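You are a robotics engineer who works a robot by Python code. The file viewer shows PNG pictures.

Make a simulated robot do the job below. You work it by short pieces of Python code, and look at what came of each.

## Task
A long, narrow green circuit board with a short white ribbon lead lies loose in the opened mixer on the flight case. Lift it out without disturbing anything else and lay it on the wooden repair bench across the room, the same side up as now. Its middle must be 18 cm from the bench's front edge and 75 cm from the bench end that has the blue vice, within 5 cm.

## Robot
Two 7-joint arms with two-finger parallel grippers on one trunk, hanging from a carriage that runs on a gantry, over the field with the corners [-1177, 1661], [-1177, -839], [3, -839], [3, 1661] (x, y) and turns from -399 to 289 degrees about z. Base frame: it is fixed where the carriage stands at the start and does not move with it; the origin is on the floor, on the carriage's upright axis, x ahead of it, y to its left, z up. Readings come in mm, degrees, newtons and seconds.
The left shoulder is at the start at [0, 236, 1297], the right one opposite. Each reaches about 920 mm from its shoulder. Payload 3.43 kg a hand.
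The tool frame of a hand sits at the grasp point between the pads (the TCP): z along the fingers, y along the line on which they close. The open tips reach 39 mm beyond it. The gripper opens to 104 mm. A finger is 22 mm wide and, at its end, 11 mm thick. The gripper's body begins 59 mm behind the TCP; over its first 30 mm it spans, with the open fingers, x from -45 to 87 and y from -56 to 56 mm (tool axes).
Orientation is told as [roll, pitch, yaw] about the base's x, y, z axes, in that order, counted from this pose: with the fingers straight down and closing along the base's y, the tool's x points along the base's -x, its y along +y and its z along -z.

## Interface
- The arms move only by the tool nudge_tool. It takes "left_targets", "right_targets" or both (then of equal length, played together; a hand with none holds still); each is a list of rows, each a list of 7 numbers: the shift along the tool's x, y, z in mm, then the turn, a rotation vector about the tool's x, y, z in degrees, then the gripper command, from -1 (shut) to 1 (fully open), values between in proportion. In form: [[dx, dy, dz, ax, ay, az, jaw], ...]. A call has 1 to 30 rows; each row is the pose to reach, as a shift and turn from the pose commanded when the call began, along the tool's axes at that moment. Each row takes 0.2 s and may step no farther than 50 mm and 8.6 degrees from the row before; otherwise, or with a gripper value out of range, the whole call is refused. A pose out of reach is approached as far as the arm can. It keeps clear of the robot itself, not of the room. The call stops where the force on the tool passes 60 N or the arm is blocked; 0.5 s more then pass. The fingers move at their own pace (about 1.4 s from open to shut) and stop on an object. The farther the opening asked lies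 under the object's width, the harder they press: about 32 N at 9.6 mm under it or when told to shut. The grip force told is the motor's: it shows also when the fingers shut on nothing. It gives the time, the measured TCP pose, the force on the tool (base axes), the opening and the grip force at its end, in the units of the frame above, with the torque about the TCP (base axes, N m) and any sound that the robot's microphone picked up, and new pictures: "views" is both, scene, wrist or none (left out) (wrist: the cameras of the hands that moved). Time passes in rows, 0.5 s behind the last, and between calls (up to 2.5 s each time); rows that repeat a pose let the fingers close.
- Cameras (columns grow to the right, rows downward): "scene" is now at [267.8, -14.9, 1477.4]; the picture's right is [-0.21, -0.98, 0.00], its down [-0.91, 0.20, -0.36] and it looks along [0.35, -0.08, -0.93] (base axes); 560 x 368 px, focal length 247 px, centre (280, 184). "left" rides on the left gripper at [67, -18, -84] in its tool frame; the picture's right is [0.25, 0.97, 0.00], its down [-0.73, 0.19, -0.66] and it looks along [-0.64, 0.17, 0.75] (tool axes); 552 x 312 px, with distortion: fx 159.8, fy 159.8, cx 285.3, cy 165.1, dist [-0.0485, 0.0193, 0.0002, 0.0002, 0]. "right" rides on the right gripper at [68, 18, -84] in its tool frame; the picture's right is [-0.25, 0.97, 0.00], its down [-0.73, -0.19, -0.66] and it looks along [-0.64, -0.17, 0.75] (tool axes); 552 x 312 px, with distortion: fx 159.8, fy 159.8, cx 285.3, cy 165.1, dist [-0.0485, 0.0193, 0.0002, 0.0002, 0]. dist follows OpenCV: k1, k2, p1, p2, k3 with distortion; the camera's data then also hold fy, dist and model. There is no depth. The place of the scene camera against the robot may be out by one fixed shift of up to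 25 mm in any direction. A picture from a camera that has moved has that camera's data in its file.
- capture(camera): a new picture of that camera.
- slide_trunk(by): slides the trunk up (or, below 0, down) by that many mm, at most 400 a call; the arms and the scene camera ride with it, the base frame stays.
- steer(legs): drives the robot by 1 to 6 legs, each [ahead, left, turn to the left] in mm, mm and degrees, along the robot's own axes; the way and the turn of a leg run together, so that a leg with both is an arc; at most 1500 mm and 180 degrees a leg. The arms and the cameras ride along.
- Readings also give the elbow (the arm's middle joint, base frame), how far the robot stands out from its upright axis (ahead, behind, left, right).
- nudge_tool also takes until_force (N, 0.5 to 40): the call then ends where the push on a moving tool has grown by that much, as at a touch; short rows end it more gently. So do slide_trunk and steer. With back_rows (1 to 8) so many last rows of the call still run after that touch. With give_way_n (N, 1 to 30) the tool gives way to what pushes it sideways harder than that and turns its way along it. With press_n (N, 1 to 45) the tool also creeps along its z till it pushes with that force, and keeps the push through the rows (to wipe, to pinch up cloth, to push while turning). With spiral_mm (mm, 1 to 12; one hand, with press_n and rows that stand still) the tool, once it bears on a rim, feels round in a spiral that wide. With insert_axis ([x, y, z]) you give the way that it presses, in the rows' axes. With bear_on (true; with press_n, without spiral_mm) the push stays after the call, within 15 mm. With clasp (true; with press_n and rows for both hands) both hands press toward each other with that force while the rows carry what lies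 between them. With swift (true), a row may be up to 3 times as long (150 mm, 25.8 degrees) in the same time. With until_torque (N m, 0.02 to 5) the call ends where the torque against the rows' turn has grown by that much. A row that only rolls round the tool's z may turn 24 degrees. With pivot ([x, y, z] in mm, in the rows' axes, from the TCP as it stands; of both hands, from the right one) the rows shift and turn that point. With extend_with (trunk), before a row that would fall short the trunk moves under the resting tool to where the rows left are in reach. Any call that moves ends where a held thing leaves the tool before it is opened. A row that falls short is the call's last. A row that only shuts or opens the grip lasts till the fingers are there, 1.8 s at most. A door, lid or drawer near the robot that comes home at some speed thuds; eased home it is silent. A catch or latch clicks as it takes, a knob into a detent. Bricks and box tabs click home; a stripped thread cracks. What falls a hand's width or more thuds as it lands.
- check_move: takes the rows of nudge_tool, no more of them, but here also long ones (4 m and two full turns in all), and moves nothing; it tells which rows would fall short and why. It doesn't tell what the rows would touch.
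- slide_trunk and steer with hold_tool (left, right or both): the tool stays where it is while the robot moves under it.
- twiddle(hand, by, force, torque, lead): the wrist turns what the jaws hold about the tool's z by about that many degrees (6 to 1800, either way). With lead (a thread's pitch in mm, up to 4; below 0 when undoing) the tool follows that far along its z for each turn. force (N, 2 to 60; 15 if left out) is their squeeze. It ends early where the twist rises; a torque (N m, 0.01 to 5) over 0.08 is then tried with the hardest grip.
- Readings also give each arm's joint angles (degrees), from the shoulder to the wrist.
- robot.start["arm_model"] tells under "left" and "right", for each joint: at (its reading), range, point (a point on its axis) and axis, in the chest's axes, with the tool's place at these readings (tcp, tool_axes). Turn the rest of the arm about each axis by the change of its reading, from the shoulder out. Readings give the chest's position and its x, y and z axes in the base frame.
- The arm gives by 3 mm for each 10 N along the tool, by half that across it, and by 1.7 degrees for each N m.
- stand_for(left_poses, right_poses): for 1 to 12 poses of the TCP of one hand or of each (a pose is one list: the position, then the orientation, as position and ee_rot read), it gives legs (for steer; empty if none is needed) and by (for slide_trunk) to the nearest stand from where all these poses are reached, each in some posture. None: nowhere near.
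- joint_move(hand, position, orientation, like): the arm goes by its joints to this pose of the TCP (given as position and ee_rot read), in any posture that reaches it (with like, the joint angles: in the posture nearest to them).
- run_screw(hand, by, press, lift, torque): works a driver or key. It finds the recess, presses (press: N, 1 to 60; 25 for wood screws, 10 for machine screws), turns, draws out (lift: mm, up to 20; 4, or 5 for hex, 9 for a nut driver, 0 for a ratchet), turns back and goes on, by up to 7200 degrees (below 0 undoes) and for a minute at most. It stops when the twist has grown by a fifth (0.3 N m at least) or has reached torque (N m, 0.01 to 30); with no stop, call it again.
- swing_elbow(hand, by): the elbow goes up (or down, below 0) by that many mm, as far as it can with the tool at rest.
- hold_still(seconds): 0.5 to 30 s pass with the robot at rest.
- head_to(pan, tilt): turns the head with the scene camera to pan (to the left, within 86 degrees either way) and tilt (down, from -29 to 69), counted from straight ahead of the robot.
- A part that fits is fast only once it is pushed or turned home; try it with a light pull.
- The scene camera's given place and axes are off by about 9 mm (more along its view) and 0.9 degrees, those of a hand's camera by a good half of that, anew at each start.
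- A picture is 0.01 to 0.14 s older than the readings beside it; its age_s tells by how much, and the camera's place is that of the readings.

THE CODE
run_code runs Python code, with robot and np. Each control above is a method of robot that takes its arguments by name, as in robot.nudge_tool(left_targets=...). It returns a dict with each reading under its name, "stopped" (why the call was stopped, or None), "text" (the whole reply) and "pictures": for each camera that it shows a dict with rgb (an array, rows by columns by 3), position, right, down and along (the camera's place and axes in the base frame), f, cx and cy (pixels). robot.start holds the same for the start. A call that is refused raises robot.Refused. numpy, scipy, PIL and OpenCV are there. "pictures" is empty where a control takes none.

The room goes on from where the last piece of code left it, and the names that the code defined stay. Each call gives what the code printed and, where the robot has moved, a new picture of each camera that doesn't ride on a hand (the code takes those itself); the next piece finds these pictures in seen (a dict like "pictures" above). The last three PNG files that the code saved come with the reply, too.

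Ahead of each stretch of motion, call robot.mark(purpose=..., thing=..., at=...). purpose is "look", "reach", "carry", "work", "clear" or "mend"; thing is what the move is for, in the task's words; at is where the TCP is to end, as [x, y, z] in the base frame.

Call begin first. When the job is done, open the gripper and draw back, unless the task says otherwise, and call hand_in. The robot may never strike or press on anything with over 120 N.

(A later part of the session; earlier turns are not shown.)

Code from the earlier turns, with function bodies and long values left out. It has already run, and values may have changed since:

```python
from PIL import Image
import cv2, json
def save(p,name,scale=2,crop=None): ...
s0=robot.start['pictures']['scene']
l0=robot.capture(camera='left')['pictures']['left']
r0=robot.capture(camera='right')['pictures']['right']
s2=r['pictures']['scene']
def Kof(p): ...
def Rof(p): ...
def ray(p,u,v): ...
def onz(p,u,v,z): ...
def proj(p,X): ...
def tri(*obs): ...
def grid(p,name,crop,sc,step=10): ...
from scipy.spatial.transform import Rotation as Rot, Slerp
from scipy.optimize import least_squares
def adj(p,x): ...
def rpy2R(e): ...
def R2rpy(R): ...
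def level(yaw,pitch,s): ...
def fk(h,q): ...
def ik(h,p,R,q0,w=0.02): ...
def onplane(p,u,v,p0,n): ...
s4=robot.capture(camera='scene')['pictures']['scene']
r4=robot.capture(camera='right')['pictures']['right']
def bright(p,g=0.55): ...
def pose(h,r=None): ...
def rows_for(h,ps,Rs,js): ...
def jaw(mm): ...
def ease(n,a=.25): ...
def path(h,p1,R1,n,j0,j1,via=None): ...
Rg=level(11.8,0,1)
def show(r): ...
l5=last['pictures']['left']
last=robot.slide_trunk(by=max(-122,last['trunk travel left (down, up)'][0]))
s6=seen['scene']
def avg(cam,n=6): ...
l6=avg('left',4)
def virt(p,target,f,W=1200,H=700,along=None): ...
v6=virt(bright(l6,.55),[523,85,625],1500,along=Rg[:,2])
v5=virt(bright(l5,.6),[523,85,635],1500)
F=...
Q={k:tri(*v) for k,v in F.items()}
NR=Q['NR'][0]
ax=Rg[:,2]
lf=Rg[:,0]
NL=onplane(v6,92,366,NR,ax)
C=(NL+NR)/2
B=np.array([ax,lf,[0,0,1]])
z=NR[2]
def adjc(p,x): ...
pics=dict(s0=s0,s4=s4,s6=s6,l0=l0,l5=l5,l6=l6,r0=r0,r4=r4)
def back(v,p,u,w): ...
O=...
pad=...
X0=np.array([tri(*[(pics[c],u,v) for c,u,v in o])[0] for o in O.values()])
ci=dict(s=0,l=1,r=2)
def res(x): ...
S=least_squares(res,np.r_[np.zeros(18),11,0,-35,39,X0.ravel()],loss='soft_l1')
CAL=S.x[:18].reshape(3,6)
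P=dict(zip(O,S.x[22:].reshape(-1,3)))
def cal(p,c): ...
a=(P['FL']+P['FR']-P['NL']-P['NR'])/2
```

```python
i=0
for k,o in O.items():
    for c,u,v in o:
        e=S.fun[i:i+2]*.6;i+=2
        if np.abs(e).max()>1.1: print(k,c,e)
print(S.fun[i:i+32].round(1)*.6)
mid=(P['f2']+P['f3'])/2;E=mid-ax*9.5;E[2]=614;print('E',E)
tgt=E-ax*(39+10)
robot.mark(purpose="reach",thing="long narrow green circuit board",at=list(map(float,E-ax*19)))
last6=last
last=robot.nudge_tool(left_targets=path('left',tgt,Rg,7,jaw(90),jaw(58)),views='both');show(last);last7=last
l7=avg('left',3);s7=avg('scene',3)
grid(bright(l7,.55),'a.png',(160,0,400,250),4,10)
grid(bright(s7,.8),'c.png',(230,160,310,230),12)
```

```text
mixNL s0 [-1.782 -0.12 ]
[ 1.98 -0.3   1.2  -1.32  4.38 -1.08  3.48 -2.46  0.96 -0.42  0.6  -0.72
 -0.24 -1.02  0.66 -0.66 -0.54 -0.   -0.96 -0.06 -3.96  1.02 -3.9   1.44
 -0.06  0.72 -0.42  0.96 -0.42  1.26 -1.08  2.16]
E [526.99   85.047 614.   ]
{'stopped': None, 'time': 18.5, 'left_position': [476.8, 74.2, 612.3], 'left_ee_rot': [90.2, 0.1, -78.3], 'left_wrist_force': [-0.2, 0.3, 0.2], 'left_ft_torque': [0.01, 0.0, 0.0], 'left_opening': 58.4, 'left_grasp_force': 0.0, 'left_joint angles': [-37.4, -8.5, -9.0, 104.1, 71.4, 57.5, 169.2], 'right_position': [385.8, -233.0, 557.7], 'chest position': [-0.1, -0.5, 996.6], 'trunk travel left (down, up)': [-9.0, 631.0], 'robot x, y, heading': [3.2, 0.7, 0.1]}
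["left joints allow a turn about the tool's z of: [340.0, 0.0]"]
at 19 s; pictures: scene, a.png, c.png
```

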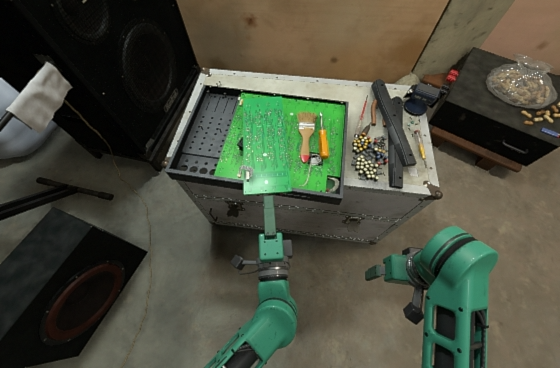

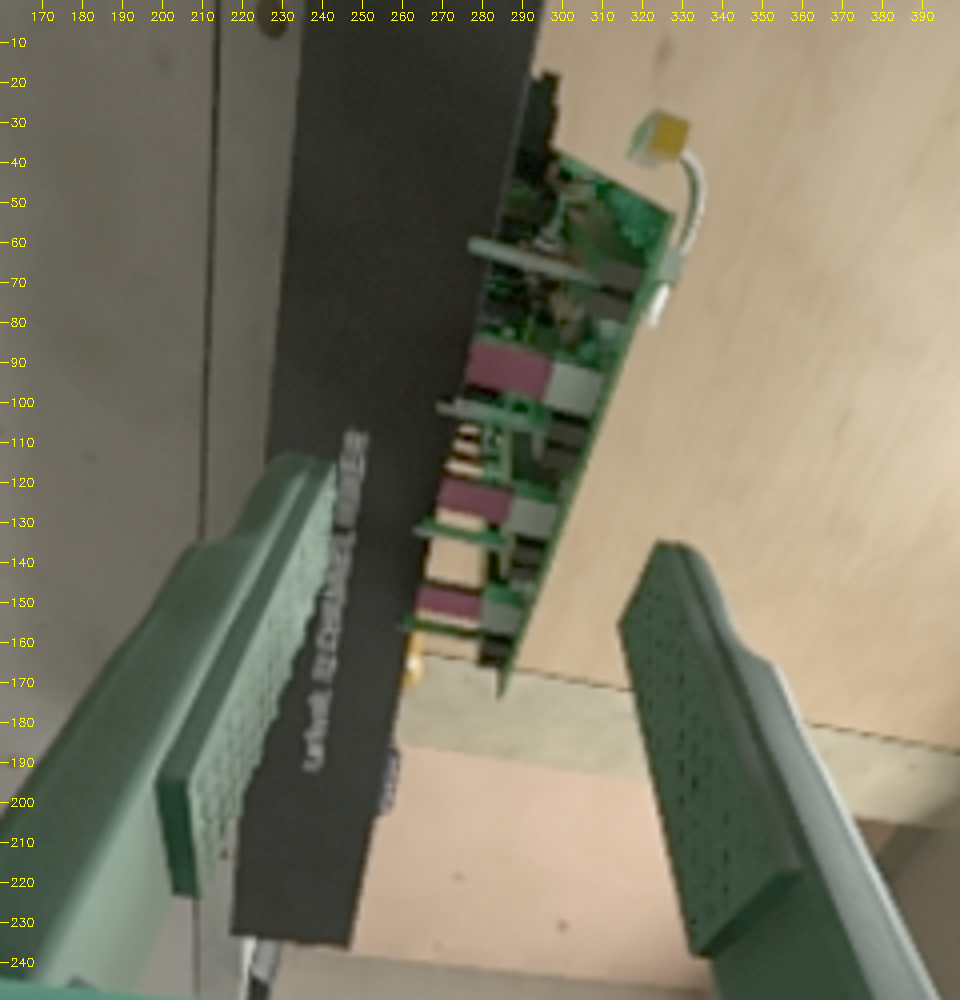

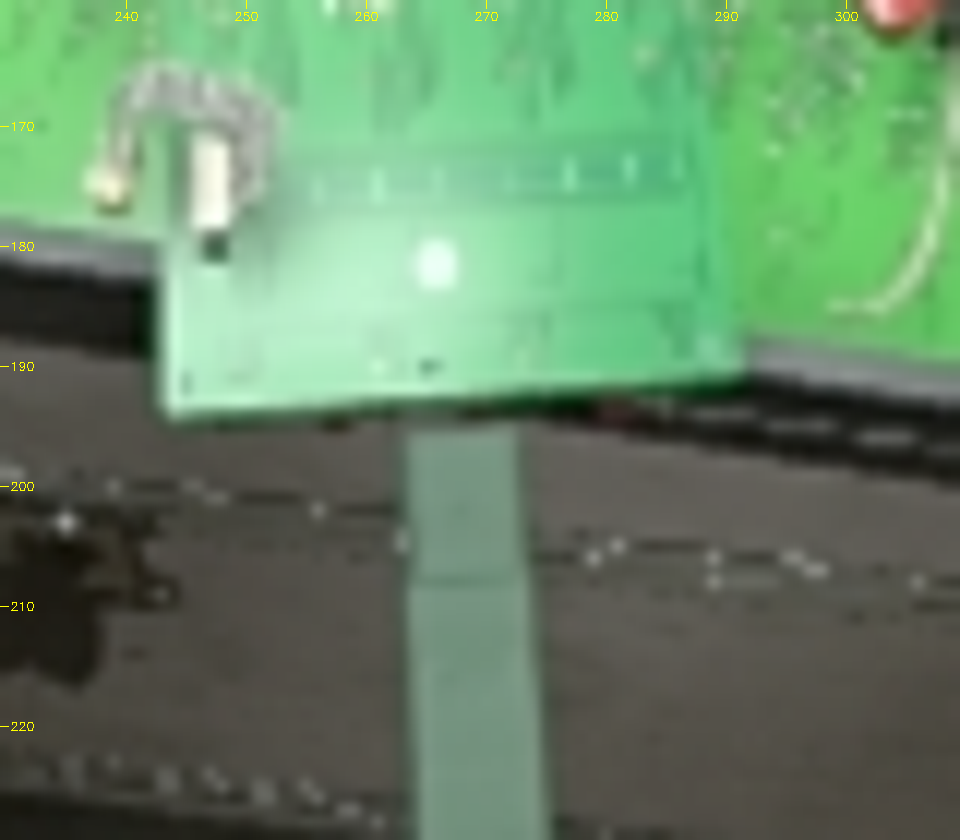

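```python
for p,rr in((l0,robot.start),(l6,last6),(l7,last7)):
    t,R=pose('left',rr);print(R.T@(p['position']-t),(Rof(p)@R).round(3).tolist())
pics['l7']=l7
for k,uv in dict(NL=(327.5,53),NR=(284.5,174.5),b1=(276.7,90),b2=(269.3,122.7),b3=(264,149.3),f2=(268.5,101.3),f3=(263.3,132),f4=(259.5,155.5),b2t=(287.3,127.7),mixNR=(246.7,236.7),mixNRb=(217.2,233.2)).items(): O[k].append(('l7',*uv))
t,R=pose('left',robot.start)
ltool=dict(l0);ltool['position']=np.array([67.3,-18,-84.]);ltool['right'],ltool['down'],ltool['along']=Rof(l0)@R
pad['l7']=(last7,[(1,-1,1,243.3,115),(-1,-1,1,241.3,140),(1,-1,0,206.5,194.5),(-1,-1,0,209.3,224),(1,1,1,323.5,135),(-1,1,1,313.7,156),(-1,1,0,332.5,238),(1,1,0,355,217)])
def res(x):
    cs={k:adjc(p,x[6*ci[k[0]]:6*ci[k[0]]+6]) for k,p in pics.items()};X=x[22:].reshape(-1,3);r=[]
    for Pp,o in zip(X,O.values()):
        for c,u,v in o: r+=list((proj(cs[c],Pp)[0]-[u,v])/0.6)
    w,d,z0,z1=x[18:22];lt=adjc(ltool,x[6:12])
    for c,(rr,ob) in pad.items():
        for a,b,t,u,v in ob: r+=list((proj(lt,[a*w,b*(rr['left_opening']/2+d),z1 if t else z0])[0]-[u,v])/0.6)
    r+=list(x[:18]/np.array([15,15,20]+[.8]*3+([4,4,8]+[.4]*3)*2));r+=[(w-11)/1,d/1,(z1-39)/1];return np.array(r)
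S=least_squares(res,S.x,loss='soft_l1')
CAL=S.x[:18].reshape(3,6);print(CAL,S.x[18:22],S.cost,len(S.fun),np.abs(S.fun).max())
P=dict(zip(O,S.x[22:].reshape(-1,3)))
Rt=Rof(l7).T@Rof(ltool);tt=l7['position']-Rt@ltool['position'];print('tcp from cam',tt,pose('left')[0])
for k in P: print(k,P[k],Rt.T@(P[k]-tt))
sc=cal(s7,'s');print('finger tip by scene',onz(sc,268,195.5,612.3+29+10), tt+39*ax)
print('rim',[onz(sc,u,v,601) for u,v in((232,180.5),(242,181.6),(295,190.3),(308,192.2))])
```

```text
[ 67.1   -17.151 -85.33 ] [[0.252, 0.968, -0.0], [-0.731, 0.19, -0.656], [-0.634, 0.165, 0.755]]
[ 66.386 -19.053 -84.701] [[0.253, 0.967, 0.002], [-0.73, 0.192, -0.656], [-0.635, 0.165, 0.755]]
[ 67.876 -18.631 -82.405] [[0.252, 0.968, -0.0], [-0.729, 0.19, -0.657], [-0.636, 0.166, 0.754]]
[[-17.295   6.916  20.306  -1.128   0.608   0.182]
 [  1.875  -3.467   9.076  -0.325   0.576  -0.109]
 [  1.669  -6.506  -3.166  -0.203   0.277  -0.165]] [ 10.873   2.634 -31.495  39.863] 195.71600432332878 225 20.20925699652698
tcp from cam [478.136  74.899 611.75 ] [476.8  74.2 612.3]
NL [512.163 142.946 626.935] [59.85  14.884 47.066]
NR [538.562  31.25  628.612] [-54.864  16.726  50.506]
FL [815.981 205.596 630.882] [ 60.221  17.466 357.314]
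FR [838.562  94.332 631.948] [-53.305  18.712 357.096]
w1 [552.734  95.271 630.405] [ 5.008 18.308 77.255]
w2 [631.071 111.505 630.019] [  5.179  17.57  157.259]
mixNL [562.722 367.121 599.524] [269.25  -13.272 141.499]
mixFR [ 869.529 -107.09   605.453] [-256.876   -7.418  346.871]
mixNR [546.338 -94.126 602.438] [-179.285   -9.174   32.833]
mixNRb [546.419 -93.809 560.062] [-179.061  -51.55    32.793]
w3 [812.633  60.62  591.387] [-81.189 -21.663 324.749]
conn [831.765 219.421 599.13 ] [ 70.541 -14.382 375.417]
hole [529.685  93.408 630.65 ] [ 7.811 18.649 54.301]
b1 [528.299 112.744 600.475] [ 26.981 -11.567  56.696]
b2 [535.001  84.15  600.404] [ -2.375 -11.595  57.518]
b3 [540.159  55.514 600.898] [-31.462 -11.053  56.823]
f2 [531.177 102.497 595.971] [ 16.357 -16.057  57.437]
f3 [536.313  74.024 596.674] [-12.565 -15.306  56.754]
f4 [542.441  45.75  597.29 ] [-41.49  -14.645  57.082]
b2t [531.908  84.558 616.872] [-1.328  4.884 54.641]
finger tip by scene [507.79   82.385 651.3  ] [516.312  82.875 611.75 ]
rim [array([559.046, 185.567, 601.   ]), array([559.419, 159.55 , 601.   ]), array([553.357,  22.449, 601.   ]), array([552.546, -10.471, 601.   ])]
at 19 s; pictures: none, as the robot has not moved
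```

```python
def res(x):
    cs={k:adjc(p,x[6*ci[k[0]]:6*ci[k[0]]+6]) for k,p in pics.items()};X=x[22:-13].reshape(-1,3);r=[]
    for k,dd in zip(('l0','l5','l6','l7'),x[-13:-1].reshape(4,3)): cs[k]['position']=cs[k]['position']+dd
    for Pp,o in zip(X,O.values()):
        for c,u,v in o: r+=list((proj(cs[c],Pp)[0]-[u,v])/0.5)
    w,d,z0,z1=x[18:22];lt=adjc(ltool,x[6:12])
    for c,(rr,ob) in pad.items():
        op=rr['left_opening']
        for a,b,t,u,v in ob: r+=list((proj(lt,[a*w,b*(op/2+d),(z1 if t else z0)-x[-1]*(104-op)])[0]-[u,v])/0.5)
    r+=list(x[:18]/np.array([15,15,20]+[.8]*3+([4,4,8]+[.4]*3)*2));r+=[(w-11)/1,d/1,(z1-39)/1]+list(x[-13:-1]/1.);return np.array(r)
S2=least_squares(res,np.r_[S.x,np.zeros(12),.2],loss='soft_l1');x=S2.x
CAL=x[:18].reshape(3,6);print(CAL,x[18:22],x[-13:],S2.cost,len(S2.fun),np.abs(S2.fun).max())
P=dict(zip(O,x[22:-13].reshape(-1,3)))
tt2=tt+x[-4:-1];print(tt2)
for k in P: print(k,P[k],Rt.T@(P[k]-tt2))
sc=cal(s7,'s');print('finger tip by scene',Rt.T@(onz(sc,268,195.5,612.3+29+10)-tt2))
print('rim',[Rt.T@(onz(sc,u,v,601)-tt2) for u,v in((232,180.5),(242,181.6),(295,190.3),(308,192.2))])
```

```text
[[-14.458   7.513  23.346  -1.018   0.459   0.127]
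 [  2.269  -1.736  10.768  -0.01    0.359  -0.072]
 [  0.633  -3.865  -2.302  -0.03    0.335  -0.208]] [ 10.504   1.013 -30.14   39.287] [ 0.533  0.258 -0.403 -0.199 -0.417 -0.624  0.229 -0.132  1.028  0.149
 -0.127  0.245  0.177] 42.77651664006106 237 4.29969230432215
[478.286  74.772 611.995]
NL [513.876 141.555 627.819] [58.299 15.519 48.347]
NR [538.712  30.243 628.892] [-55.725  16.763  50.33 ]
FL [817.023 205.396 629.211] [ 59.966  15.547 358.165]
FR [840.865  94.144 629.974] [-53.8    16.484 359.184]
w1 [554.258  93.965 628.999] [ 3.574 16.653 78.357]
w2 [632.689 110.567 628.521] [  4.087  15.822 158.528]
mixNL [564.01 366.96 599.68] [268.988 -13.366 142.608]
mixFR [ 870.48  -107.547  605.187] [-257.361   -7.931  347.588]
mixNR [547.904 -95.317 602.829] [-180.611   -9.031   34.008]
mixNRb [547.818 -94.938 560.598] [-180.293  -51.262   33.818]
w3 [813.476  60.077 591.164] [-81.736 -22.132 325.343]
conn [833.837 219.498 596.807] [ 70.35  -16.958 377.329]
hole [531.146  91.96  629.235] [ 6.251 16.987 55.313]
b1 [526.48  111.279 601.257] [ 26.066 -11.019  54.5  ]
b2 [533.311  83.114 601.175] [ -2.896 -11.06   55.536]
b3 [538.689  54.802 601.543] [-31.709 -10.645  55.121]
f2 [529.339 101.203 596.814] [ 15.614 -15.449  55.259]
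f3 [534.815  73.064 597.304] [-13.049 -14.912  54.975]
f4 [541.25   45.035 597.693] [-41.797 -14.481  55.652]
b2t [530.536  83.42  617.373] [-2.012  5.148 52.949]
finger tip by scene [ 0.036 39.167 31.226]
rim [array([ 90.623, -11.586, 101.811]), array([ 65.145, -11.524,  96.994]), array([-67.448, -11.17 ,  63.788]), array([-99.392, -11.087,  56.449])]
at 19 s; pictures: none, as the robot has not moved
```

```python
ts=ease(6)
rows=[[1.3*min(1,3*t),2.7*min(1,3*t),40*t,0,0,0,jaw(58-8*min(1,2*t))] for t in ts]
c=robot.check_move(left_targets=rows)['text'];print(c)
assert 'every row is in reach' in c
robot.mark(purpose="reach",thing="long narrow green circuit board",at=[517,84,615])
last=robot.nudge_tool(left_targets=rows,until_force=5,views='both');show(last);last8=last
l8=avg('left',3);s8=avg('scene',3)
grid(bright(l8,.55),'a.png',(180,60,400,270),5,10)
grid(bright(s8,.8),'c.png',(230,160,310,230),12)
```

```text
every row is in reach
{'stopped': None, 'time': 20.6, 'left_position': [517.1, 83.0, 613.0], 'left_ee_rot': [90.2, 0.2, -78.2], 'left_wrist_force': [0.9, -0.2, -0.4], 'left_ft_torque': [0.03, -0.01, 0.01], 'left_opening': 49.8, 'left_grasp_force': 0.1, 'left_joint angles': [-32.5, -4.1, -8.4, 99.7, 73.3, 51.6, 170.3], 'right_position': [385.8, -232.9, 557.6], 'chest position': [-0.1, -0.4, 996.5], 'trunk travel left (down, up)': [-9.0, 631.0], 'robot x, y, heading': [3.2, 0.7, 0.1]}
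["left joints allow a turn about the tool's z of: [340.0, 0.0]"]
at 21 s; pictures: scene, a.png, c.png
```

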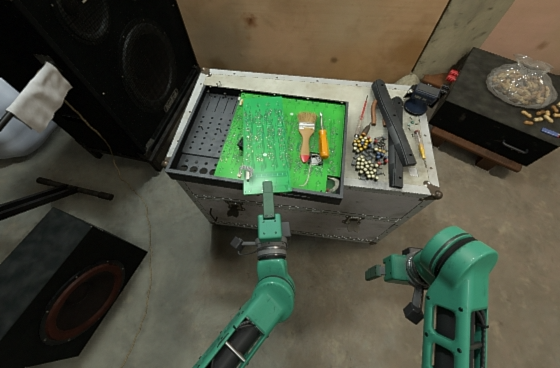

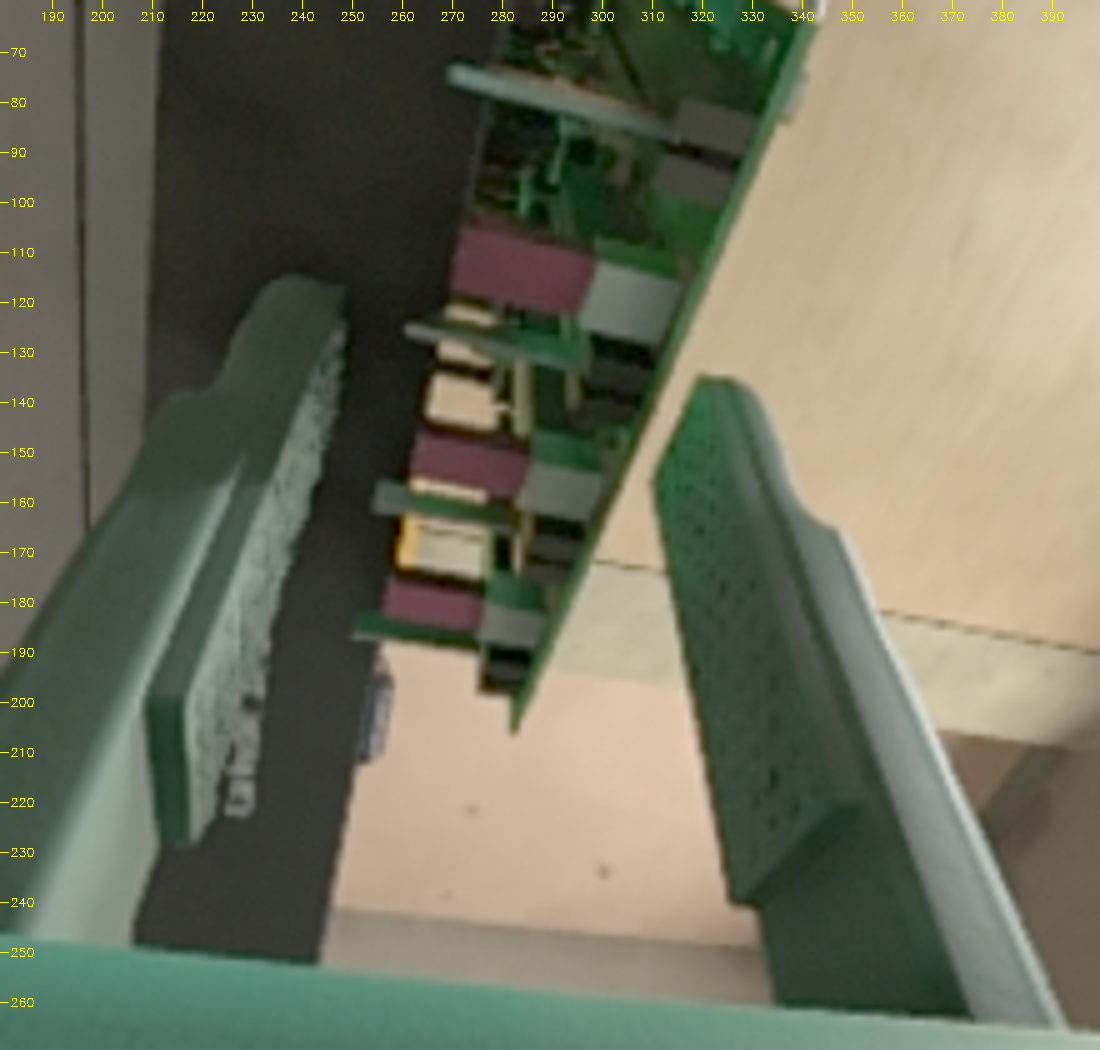

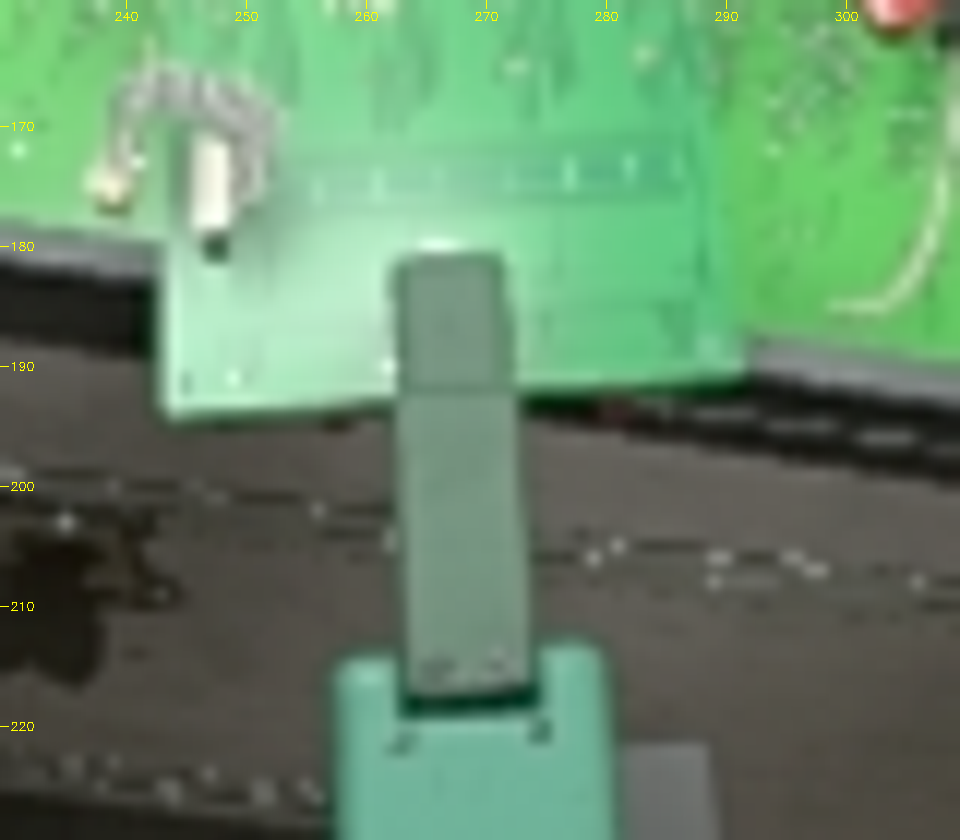

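```python
robot.mark(purpose="reach",thing="long narrow green circuit board",at=[518,84,615])
rows=[[0,1,0,0,0,0,jaw(42)],[0,2,.5,0,0,0,jaw(35)],[0,2.5,1,0,0,0,jaw(28)],[0,2.5,1.5,0,0,0,jaw(22)],[0,2.5,1.5,0,0,0,jaw(22)]]
last=robot.nudge_tool(left_targets=rows,views='both');show(last);last9=last
l9=avg('left',3);s9=avg('scene',3)
grid(bright(l9,.55),'a.png',(180,60,400,270),5,10)
grid(bright(s9,.8),'c.png',(215,85,335,235),7)
```

```text
{'stopped': None, 'time': 22.2, 'left_position': [519.7, 84.8, 617.3], 'left_ee_rot': [90.2, 0.2, -78.2], 'left_wrist_force': [0.9, 0.6, 1.0], 'left_ft_torque': [-0.01, 0.0, 0.01], 'left_opening': 23.6, 'left_grasp_force': 4.0, 'left_joint angles': [-32.3, -4.1, -8.2, 100.1, 73.8, 51.5, 169.7], 'right_position': [385.8, -232.8, 557.6], 'chest position': [-0.1, -0.4, 996.6], 'trunk travel left (down, up)': [-9.0, 631.0], 'robot x, y, heading': [3.2, 0.7, 0.1]}
["left joints allow a turn about the tool's z of: [340.0, 0.0]", 'heard: click']
at 22 s; pictures: scene, a.png, c.png
```

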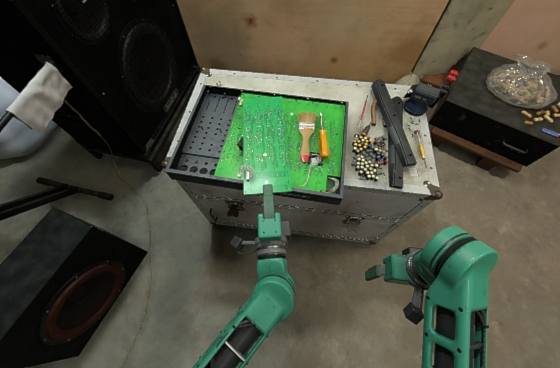

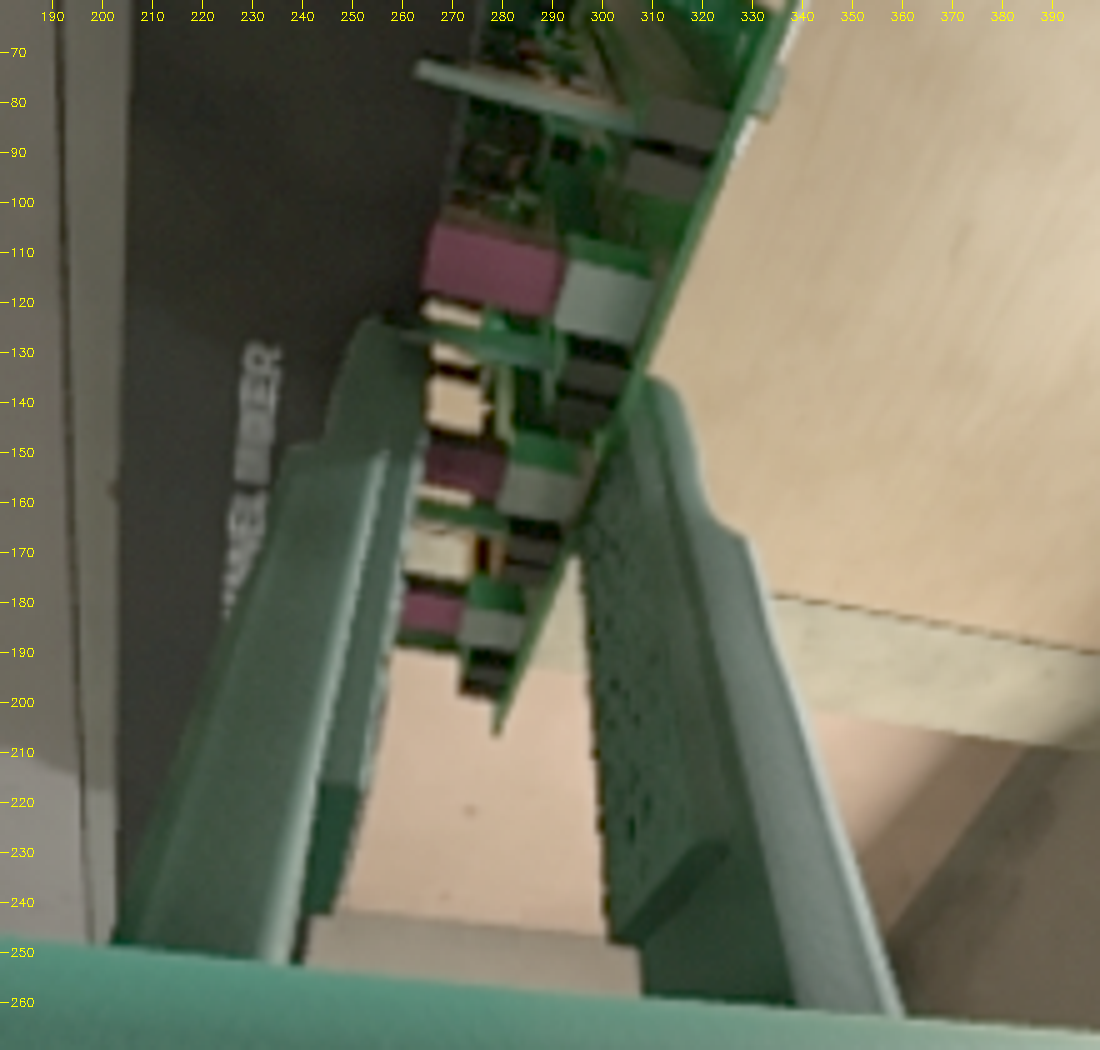

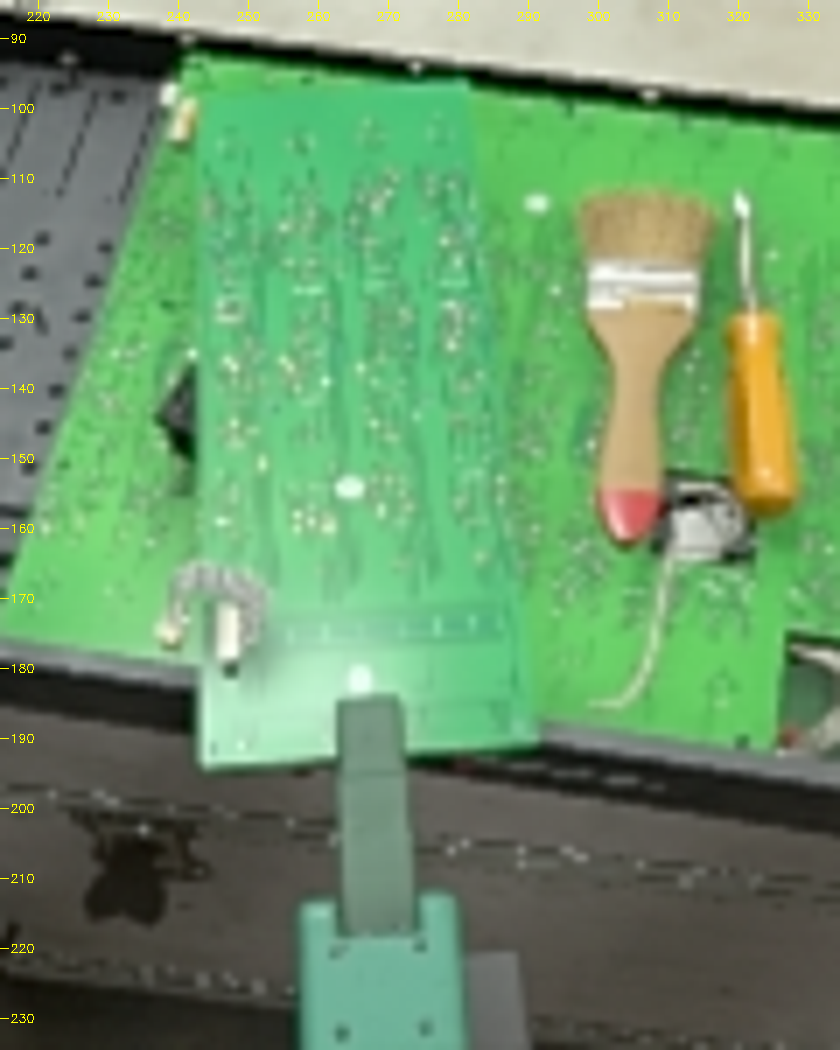

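```python
robot.mark(purpose="mend",thing="long narrow green circuit board",at=[518,84,615])
last=robot.nudge_tool(left_targets=[[0,0,0,0,0,0,jaw(38)]],views='both');show(last);last10=last
l10=avg('left',5);s10=avg('scene',3)
def strip(ps,name,crop,sc,g=.55):
    ims=[]
    for p in ps: grid(bright(p,g),'t.bmp',crop,sc,10);ims.append(np.array(Image.open('t.bmp')))
    Image.fromarray(np.hstack(ims)).save(name)
strip([l8,l9,l10],'a.png',(240,90,320,215),6)
```

```text
{'stopped': None, 'time': 23.2, 'left_position': [519.8, 84.8, 617.3], 'left_ee_rot': [90.2, 0.2, -78.2], 'left_wrist_force': [-0.3, -0.7, -0.7], 'left_ft_torque': [0.02, 0.02, 0.0], 'left_opening': 37.2, 'left_grasp_force': 0.0, 'left_joint angles': [-32.3, -4.1, -8.2, 100.0, 73.9, 51.4, 169.7], 'right_position': [385.7, -232.8, 557.5], 'chest position': [-0.3, -0.4, 996.6], 'trunk travel left (down, up)': [-9.0, 631.0], 'robot x, y, heading': [3.2, 0.7, 0.1]}
['left_mean force: [0.3, -0.06, 0.01]', 'right_mean force: [-0.04, -0.07, -0.29]', "left joints allow a turn about the tool's z of: [340.0, 0.0]"]
at 23 s; pictures: scene, a.png
```

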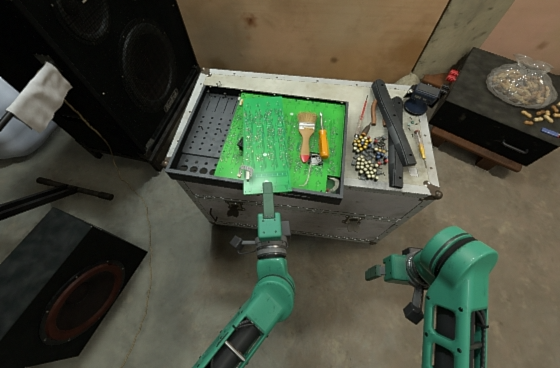

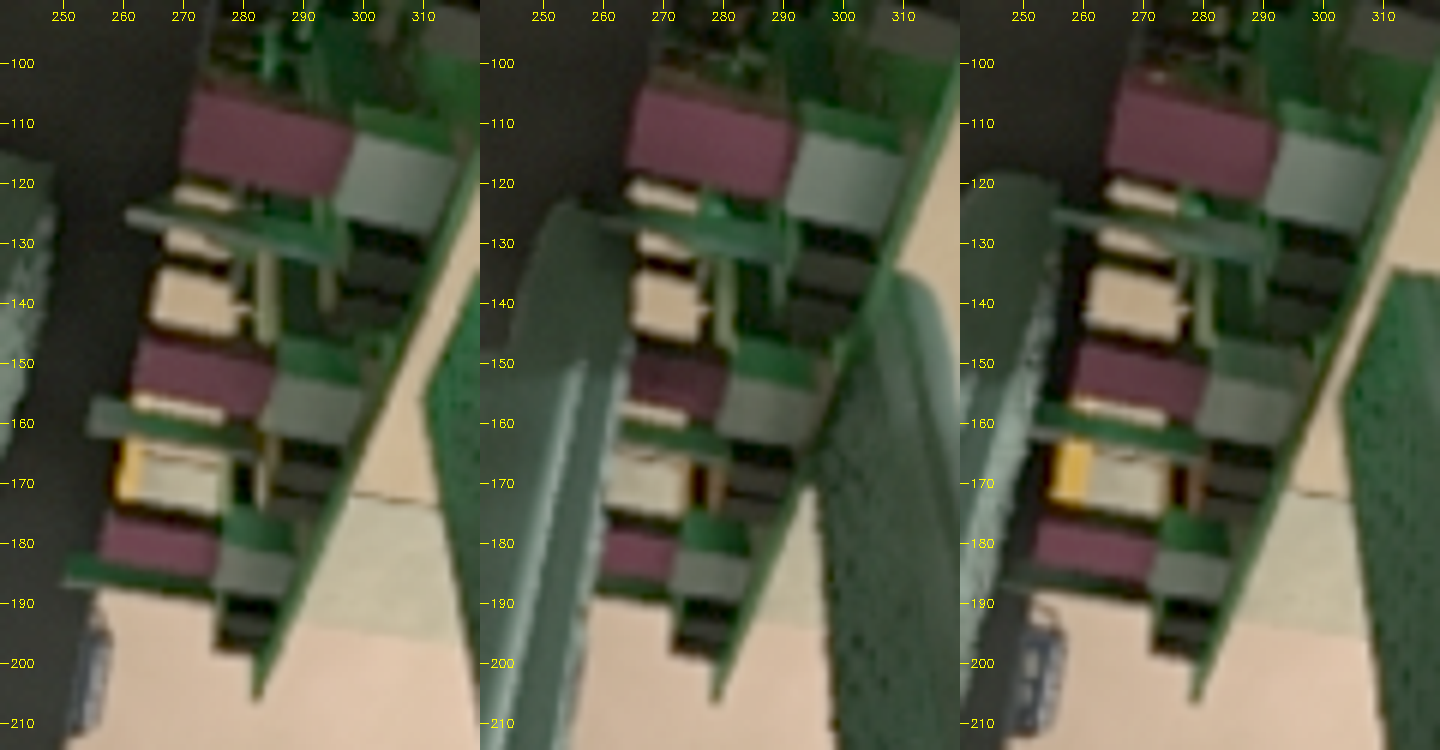

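```python
def ortho(p,z,xr,yr,sc=12):
    lt=adjc(ltool,CAL[1]);xs=np.arange(xr[0],xr[1],-1/sc);ys=np.arange(yr[0],yr[1],-1/sc)
    X,Y=np.meshgrid(xs,ys);m=proj(lt,np.c_[X.ravel(),Y.ravel(),np.full(X.size,z)]).reshape(*X.shape,2).astype(np.float32)
    im=cv2.remap(bright(p,.55)['rgb'],m[...,0],m[...,1],cv2.INTER_CUBIC)
    for y in range(-20,25,5):
        r=int((yr[0]-y)*sc);cv2.line(im,(0,r),(12,r),(255,255,0));cv2.putText(im,str(y),(14,r+4),0,.4,(255,255,0))
    for x_ in range(-60,65,10):
        c=int((xr[0]-x_)*sc);cv2.line(im,(c,0),(c,10),(255,255,0));cv2.putText(im,str(x_),(c-8,22),0,.4,(255,255,0))
    return im
Image.fromarray(np.vstack([ortho(l8,12,(65,-62),(22,-22),11),ortho(l10,11,(65,-62),(22,-22),11)])).save('a.png')
for nm,p,rowsv in(('l8',l8,(112,151,180)),('l10',l10,(112,151,181))):
    for v in rowsv:
        a=p['rgb'][v-1:v+2].astype(float).mean(0);d=a[:,0]-a[:,1];print(nm,v,d[248:302].round().astype(int).tolist())
```

```text
l8 112 [0, -1, 0, -1, 0, 0, 0, 0, 0, 0, 0, 0, -1, 0, 0, -1, 0, 0, 0, 0, 0, 2, 6, 14, 19, 22, 23, 23, 24, 24, 24, 25, 24, 25, 25, 25, 25, 25, 25, 26, 26, 26, 26, 25, 25, 24, 22, 20, 18, 14, 7, 0, -7, -12]
l8 151 [0, 0, -1, -1, -1, -1, -1, 0, 0, 0, 0, 0, 1, 3, 9, 17, 23, 26, 26, 26, 26, 26, 26, 26, 26, 24, 24, 23, 22, 21, 19, 19, 17, 17, 16, 14, 12, 6, -3, -12, -17, -19, -19, -19, -20, -19, -19, -18, -17, -16, -16, -12, -7, -3]
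l8 180 [-1, -1, -2, -2, -2, -3, -2, 1, 8, 17, 26, 30, 32, 32, 32, 32, 31, 31, 31, 31, 31, 30, 29, 28, 25, 23, 19, 14, 4, -8, -16, -19, -18, -18, -17, -16, -15, -14, -13, -11, -10, -7, -5, -9, -14, -15, -7, 2, 8, 11, 12, 12, 11, 11]
l10 112 [0, 0, 1, 0, 0, 0, 0, 0, 0, 0, 0, 0, 0, -1, 0, 2, 7, 14, 20, 24, 25, 25, 24, 25, 25, 25, 25, 25, 25, 26, 26, 26, 26, 27, 27, 27, 27, 27, 27, 26, 26, 24, 21, 16, 10, 2, -7, -13, -16, -16, -16, -15, -14, -13]
l10 151 [-9, -10, -10, -10, -8, -5, -3, -1, 0, 1, 6, 12, 20, 24, 25, 25, 25, 25, 24, 24, 23, 22, 22, 21, 20, 19, 18, 16, 14, 12, 10, 8, 5, -1, -7, -10, -12, -12, -11, -10, -10, -10, -9, -9, -9, -8, -7, -4, -1, -1, -4, -7, -6, 1]
l10 181 [-1, -1, 0, 4, 11, 21, 27, 30, 31, 32, 31, 31, 31, 31, 31, 31, 31, 31, 31, 30, 28, 26, 23, 18, 10, -1, -10, -14, -16, -15, -14, -13, -11, -10, -9, -8, -7, -5, -6, -11, -14, -11, -1, 7, 11, 11, 11, 11, 11, 12, 12, 12, 12, 11]
at 23 s; pictures: a.png
```

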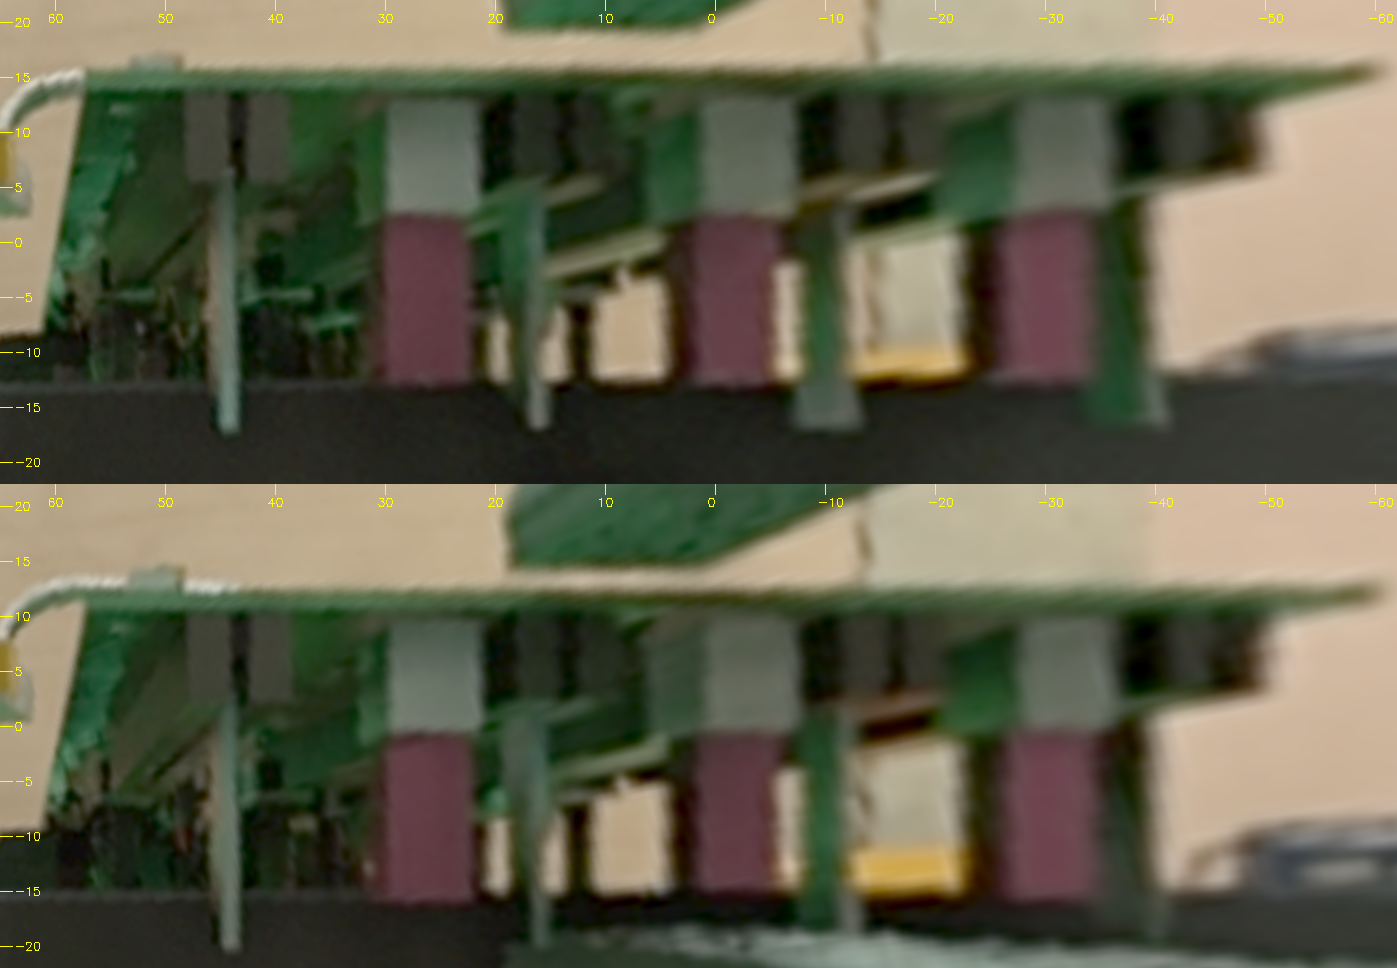

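```python
def shift(a,b,box):
    g=lambda p:cv2.GaussianBlur(p['rgb'].astype(np.float32).mean(2),(0,0),.8)
    A=g(a);Bb=g(b);x0,y0,x1,y1=box;W=np.array([[1,0,x0],[0,1,y0]],np.float32)
    cc,W=cv2.findTransformECC(A[y0:y1,x0:x1].copy(),Bb,W,cv2.MOTION_TRANSLATION,(3,200,1e-7),None,1);return round(cc,3),(W[:,2]-[x0,y0]).round(3)
for nm,a,b in(('7-8',s7,s8),('8-9',s8,s9),('8-10',s8,s10)):
    print(nm,'ribbon',shift(a,b,(237,163,255,177)),'spot',shift(a,b,(260,150,269,158)),'brush',shift(a,b,(296,108,332,165)))
print('b1',shift(l9,l10,(275,100,325,128)),'f1',shift(l9,l10,(300,60,345,100)),'NR',shift(l9,l10,(266,178,290,212)),'rim',shift(l9,l10,(180,5,240,50)),'bg',shift(l9,l10,(350,100,540,230)))
```

```text
7-8 ribbon (0.973, array([ 0.177, -0.059])) spot (0.997, array([-0.041, -0.011])) brush (0.992, array([ 0.108, -0.001]))
8-9 ribbon (0.991, array([-0.017,  0.053])) spot (0.997, array([-0.015, -0.019])) brush (0.997, array([ 0.018, -0.025]))
8-10 ribbon (0.972, array([-0.  , -0.04])) spot (0.984, array([ 0.143, -0.053])) brush (0.997, array([ 0.026, -0.043]))
b1 (0.998, array([-0.095, -0.184])) f1 (1.0, array([-0.076, -0.028])) NR (1.0, array([-0.049, -0.052])) rim (1.0, array([-0.099,  0.616])) bg (0.997, array([ 0.58 , -0.347]))
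at 23 s; pictures: none, as the robot has not moved
```

```python
robot.mark(purpose="reach",thing="long narrow green circuit board",at=[522,85,617])
last=robot.nudge_tool(left_targets=[[0,0,1.5,0,0,0,jaw(32)],[0,0,3,0,0,0,jaw(28)],[0,0,3,0,0,0,-1]],views='both');show(last)
l11=last['pictures']['left']
assert last['stopped'] is None and 15<last['left_opening']<30
robot.mark(purpose="carry",thing="long narrow green circuit board",at=[522,85,667])
last=robot.nudge_tool(left_targets=[[0,y,0,0,0,0,-1] for y in(2,6,12,20,29,38,46,50)],views='both');show(last)
l12=last['pictures']['left'];s12=last['pictures']['scene']
strip([l11,l12],'a.png',(200,0,380,260),4)
grid(bright(s12,.8),'c.png',(205,65,345,235),6)
```

```text
{'stopped': None, 'time': 24.4, 'left_position': [520.7, 85.3, 618.0], 'left_ee_rot': [90.3, 0.1, -78.2], 'left_wrist_force': [0.4, 0.0, 0.2], 'left_ft_torque': [-0.01, -0.02, -0.02], 'left_opening': 23.0, 'left_grasp_force': 31.6, 'left_joint angles': [-32.0, -3.9, -8.1, 99.9, 73.9, 51.0, 169.9], 'right_position': [385.9, -232.8, 557.6], 'chest position': [-0.1, -0.4, 996.6], 'trunk travel left (down, up)': [-9.0, 631.0], 'robot x, y, heading': [3.2, 0.7, 0.1]}
["left joints allow a turn about the tool's z of: [340.0, 0.0]", 'heard: click, click']
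{'stopped': None, 'time': 27.0, 'left_position': [521.2, 84.3, 666.7], 'left_ee_rot': [89.6, 0.1, -78.1], 'left_wrist_force': [-0.3, -0.4, -3.1], 'left_ft_torque': [-0.09, 0.54, 0.0], 'left_opening': 24.0, 'left_grasp_force': 32.0, 'left_joint angles': [-32.1, -6.1, -4.5, 106.3, 82.7, 51.6, 157.9], 'right_position': [385.3, -232.9, 557.5], 'chest position': [-0.5, -0.5, 996.6], 'trunk travel left (down, up)': [-9.0, 631.0], 'robot x, y, heading': [3.2, 0.7, 0.1]}
["left joints allow a turn about the tool's z of: [330.0, -10.0]"]
at 27 s; pictures: scene, a.png, c.png
```

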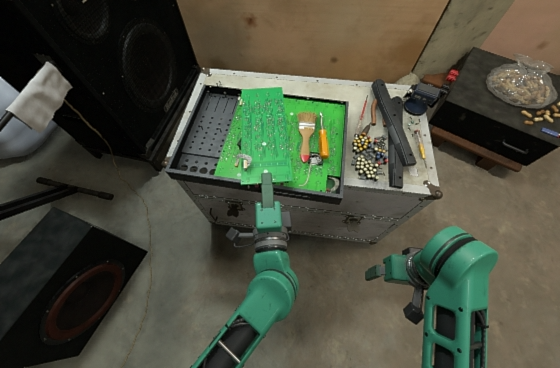

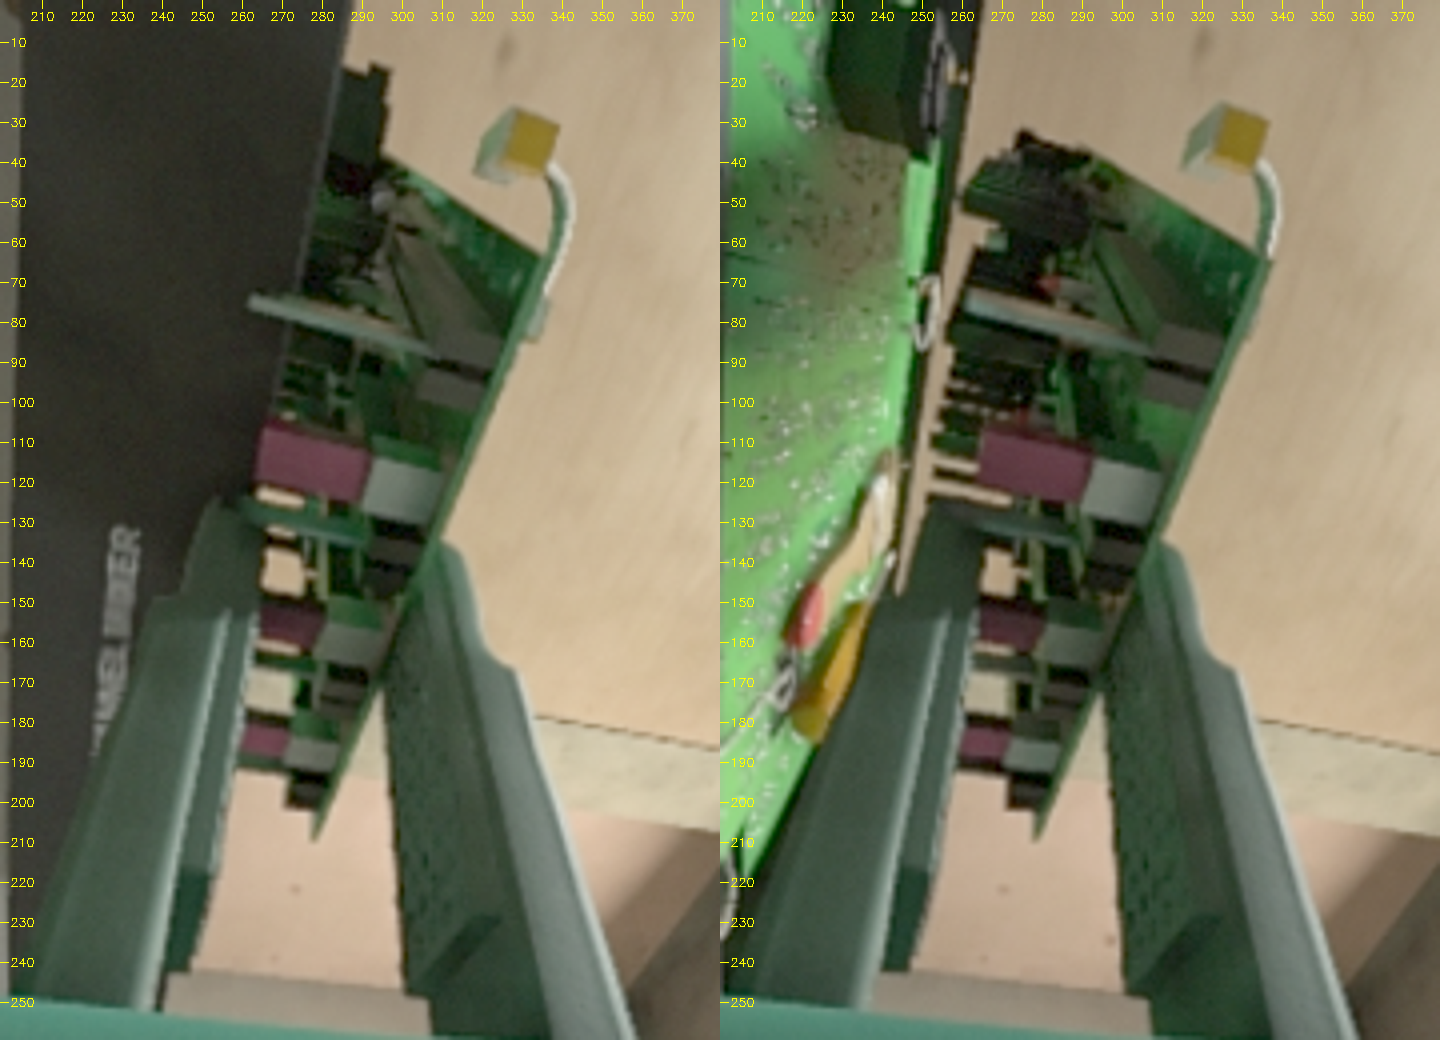

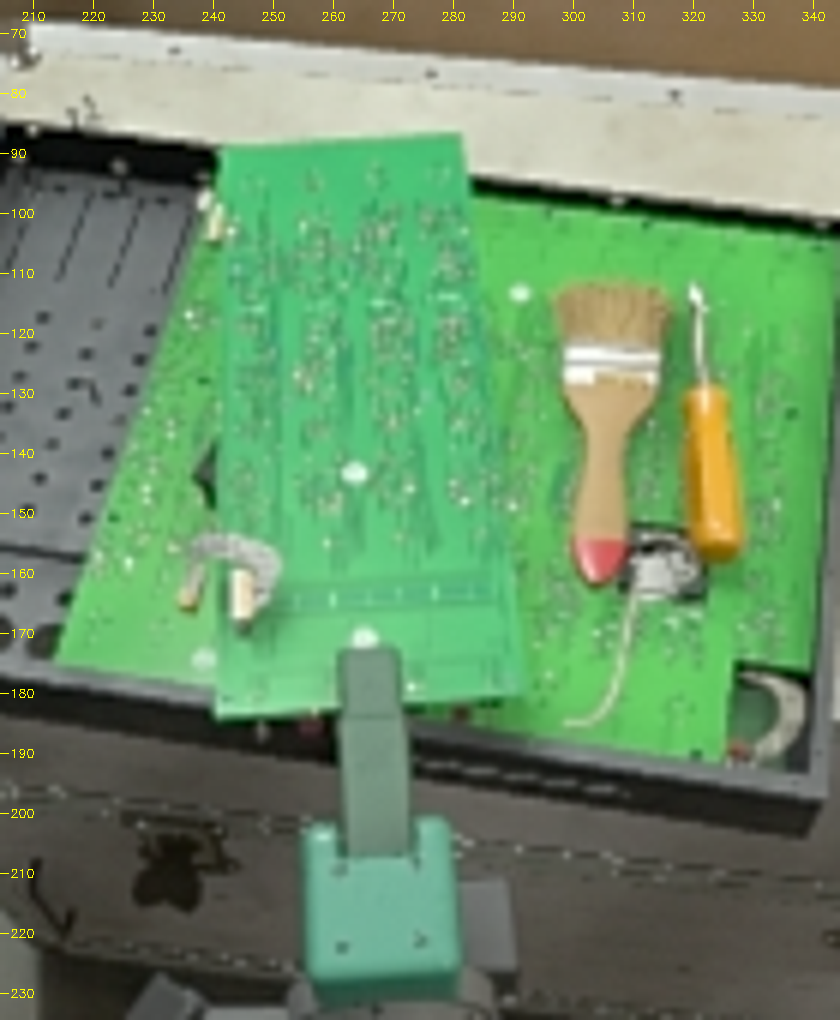

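```python
c2=cal(s2,'s');c4=cal(s4,'s')
print('legs',onz(c2,263.5,258,0),onz(c2,439,266,0))
for z in (860,880,900,920): print(z,onz(c2,244.5,163,z),onz(c2,450,167.5,z),onz(c2,258,129.7,z))
print('wall foot',onz(c2,160,212,0),'pillar',onz(c4,405,95,0),onz(c4,300,95,0),onz(c2,126,210,0))
robot.mark(purpose="carry",thing="long narrow green circuit board",at=[521,84,1010])
last=robot.slide_trunk(by=345);show(last)
l13=robot.capture(camera='left')['pictures']['left']
strip([l12,l13],'a.png',(200,0,380,260),4)
```

```text
legs [  441.225 -1519.638     0.   ] [ -923.502 -1528.692     0.   ]
860 [  525.1   -1480.677   860.   ] [ -697.24  -1503.493   860.   ] [  529.77  -2103.315   860.   ]
880 [  516.079 -1440.43    880.   ] [ -669.616 -1462.563   880.   ] [  520.609 -2044.402   880.   ]
900 [  507.058 -1400.184   900.   ] [ -641.992 -1421.632   900.   ] [  511.448 -1985.49    900.   ]
920 [  498.037 -1359.937   920.   ] [ -614.368 -1380.702   920.   ] [  502.288 -1926.577   920.   ]
wall foot [ 1553.624 -2048.691     0.   ] pillar [1763.892 -683.988    0.   ] [1658.056   60.834    0.   ] [ 1914.354 -2058.082     0.   ]
{'stopped': None, 'time': 31.7, 'left_position': [520.8, 85.2, 1012.5], 'left_ee_rot': [89.6, 0.0, -78.1], 'left_wrist_force': [0.0, 0.5, -2.0], 'left_ft_torque': [-0.13, 0.51, 0.02], 'left_opening': 24.0, 'left_grasp_force': 32.1, 'left_joint angles': [-32.1, -5.7, -5.4, 106.8, 82.8, 51.7, 157.8], 'right_position': [385.2, -233.2, 902.8], 'chest position': [-0.2, -0.8, 1340.5], 'trunk travel left (down, up)': [-354.0, 286.0], 'robot x, y, heading': [3.2, 0.7, 0.1]}
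[]
at 32 s; pictures: scene, a.png
```

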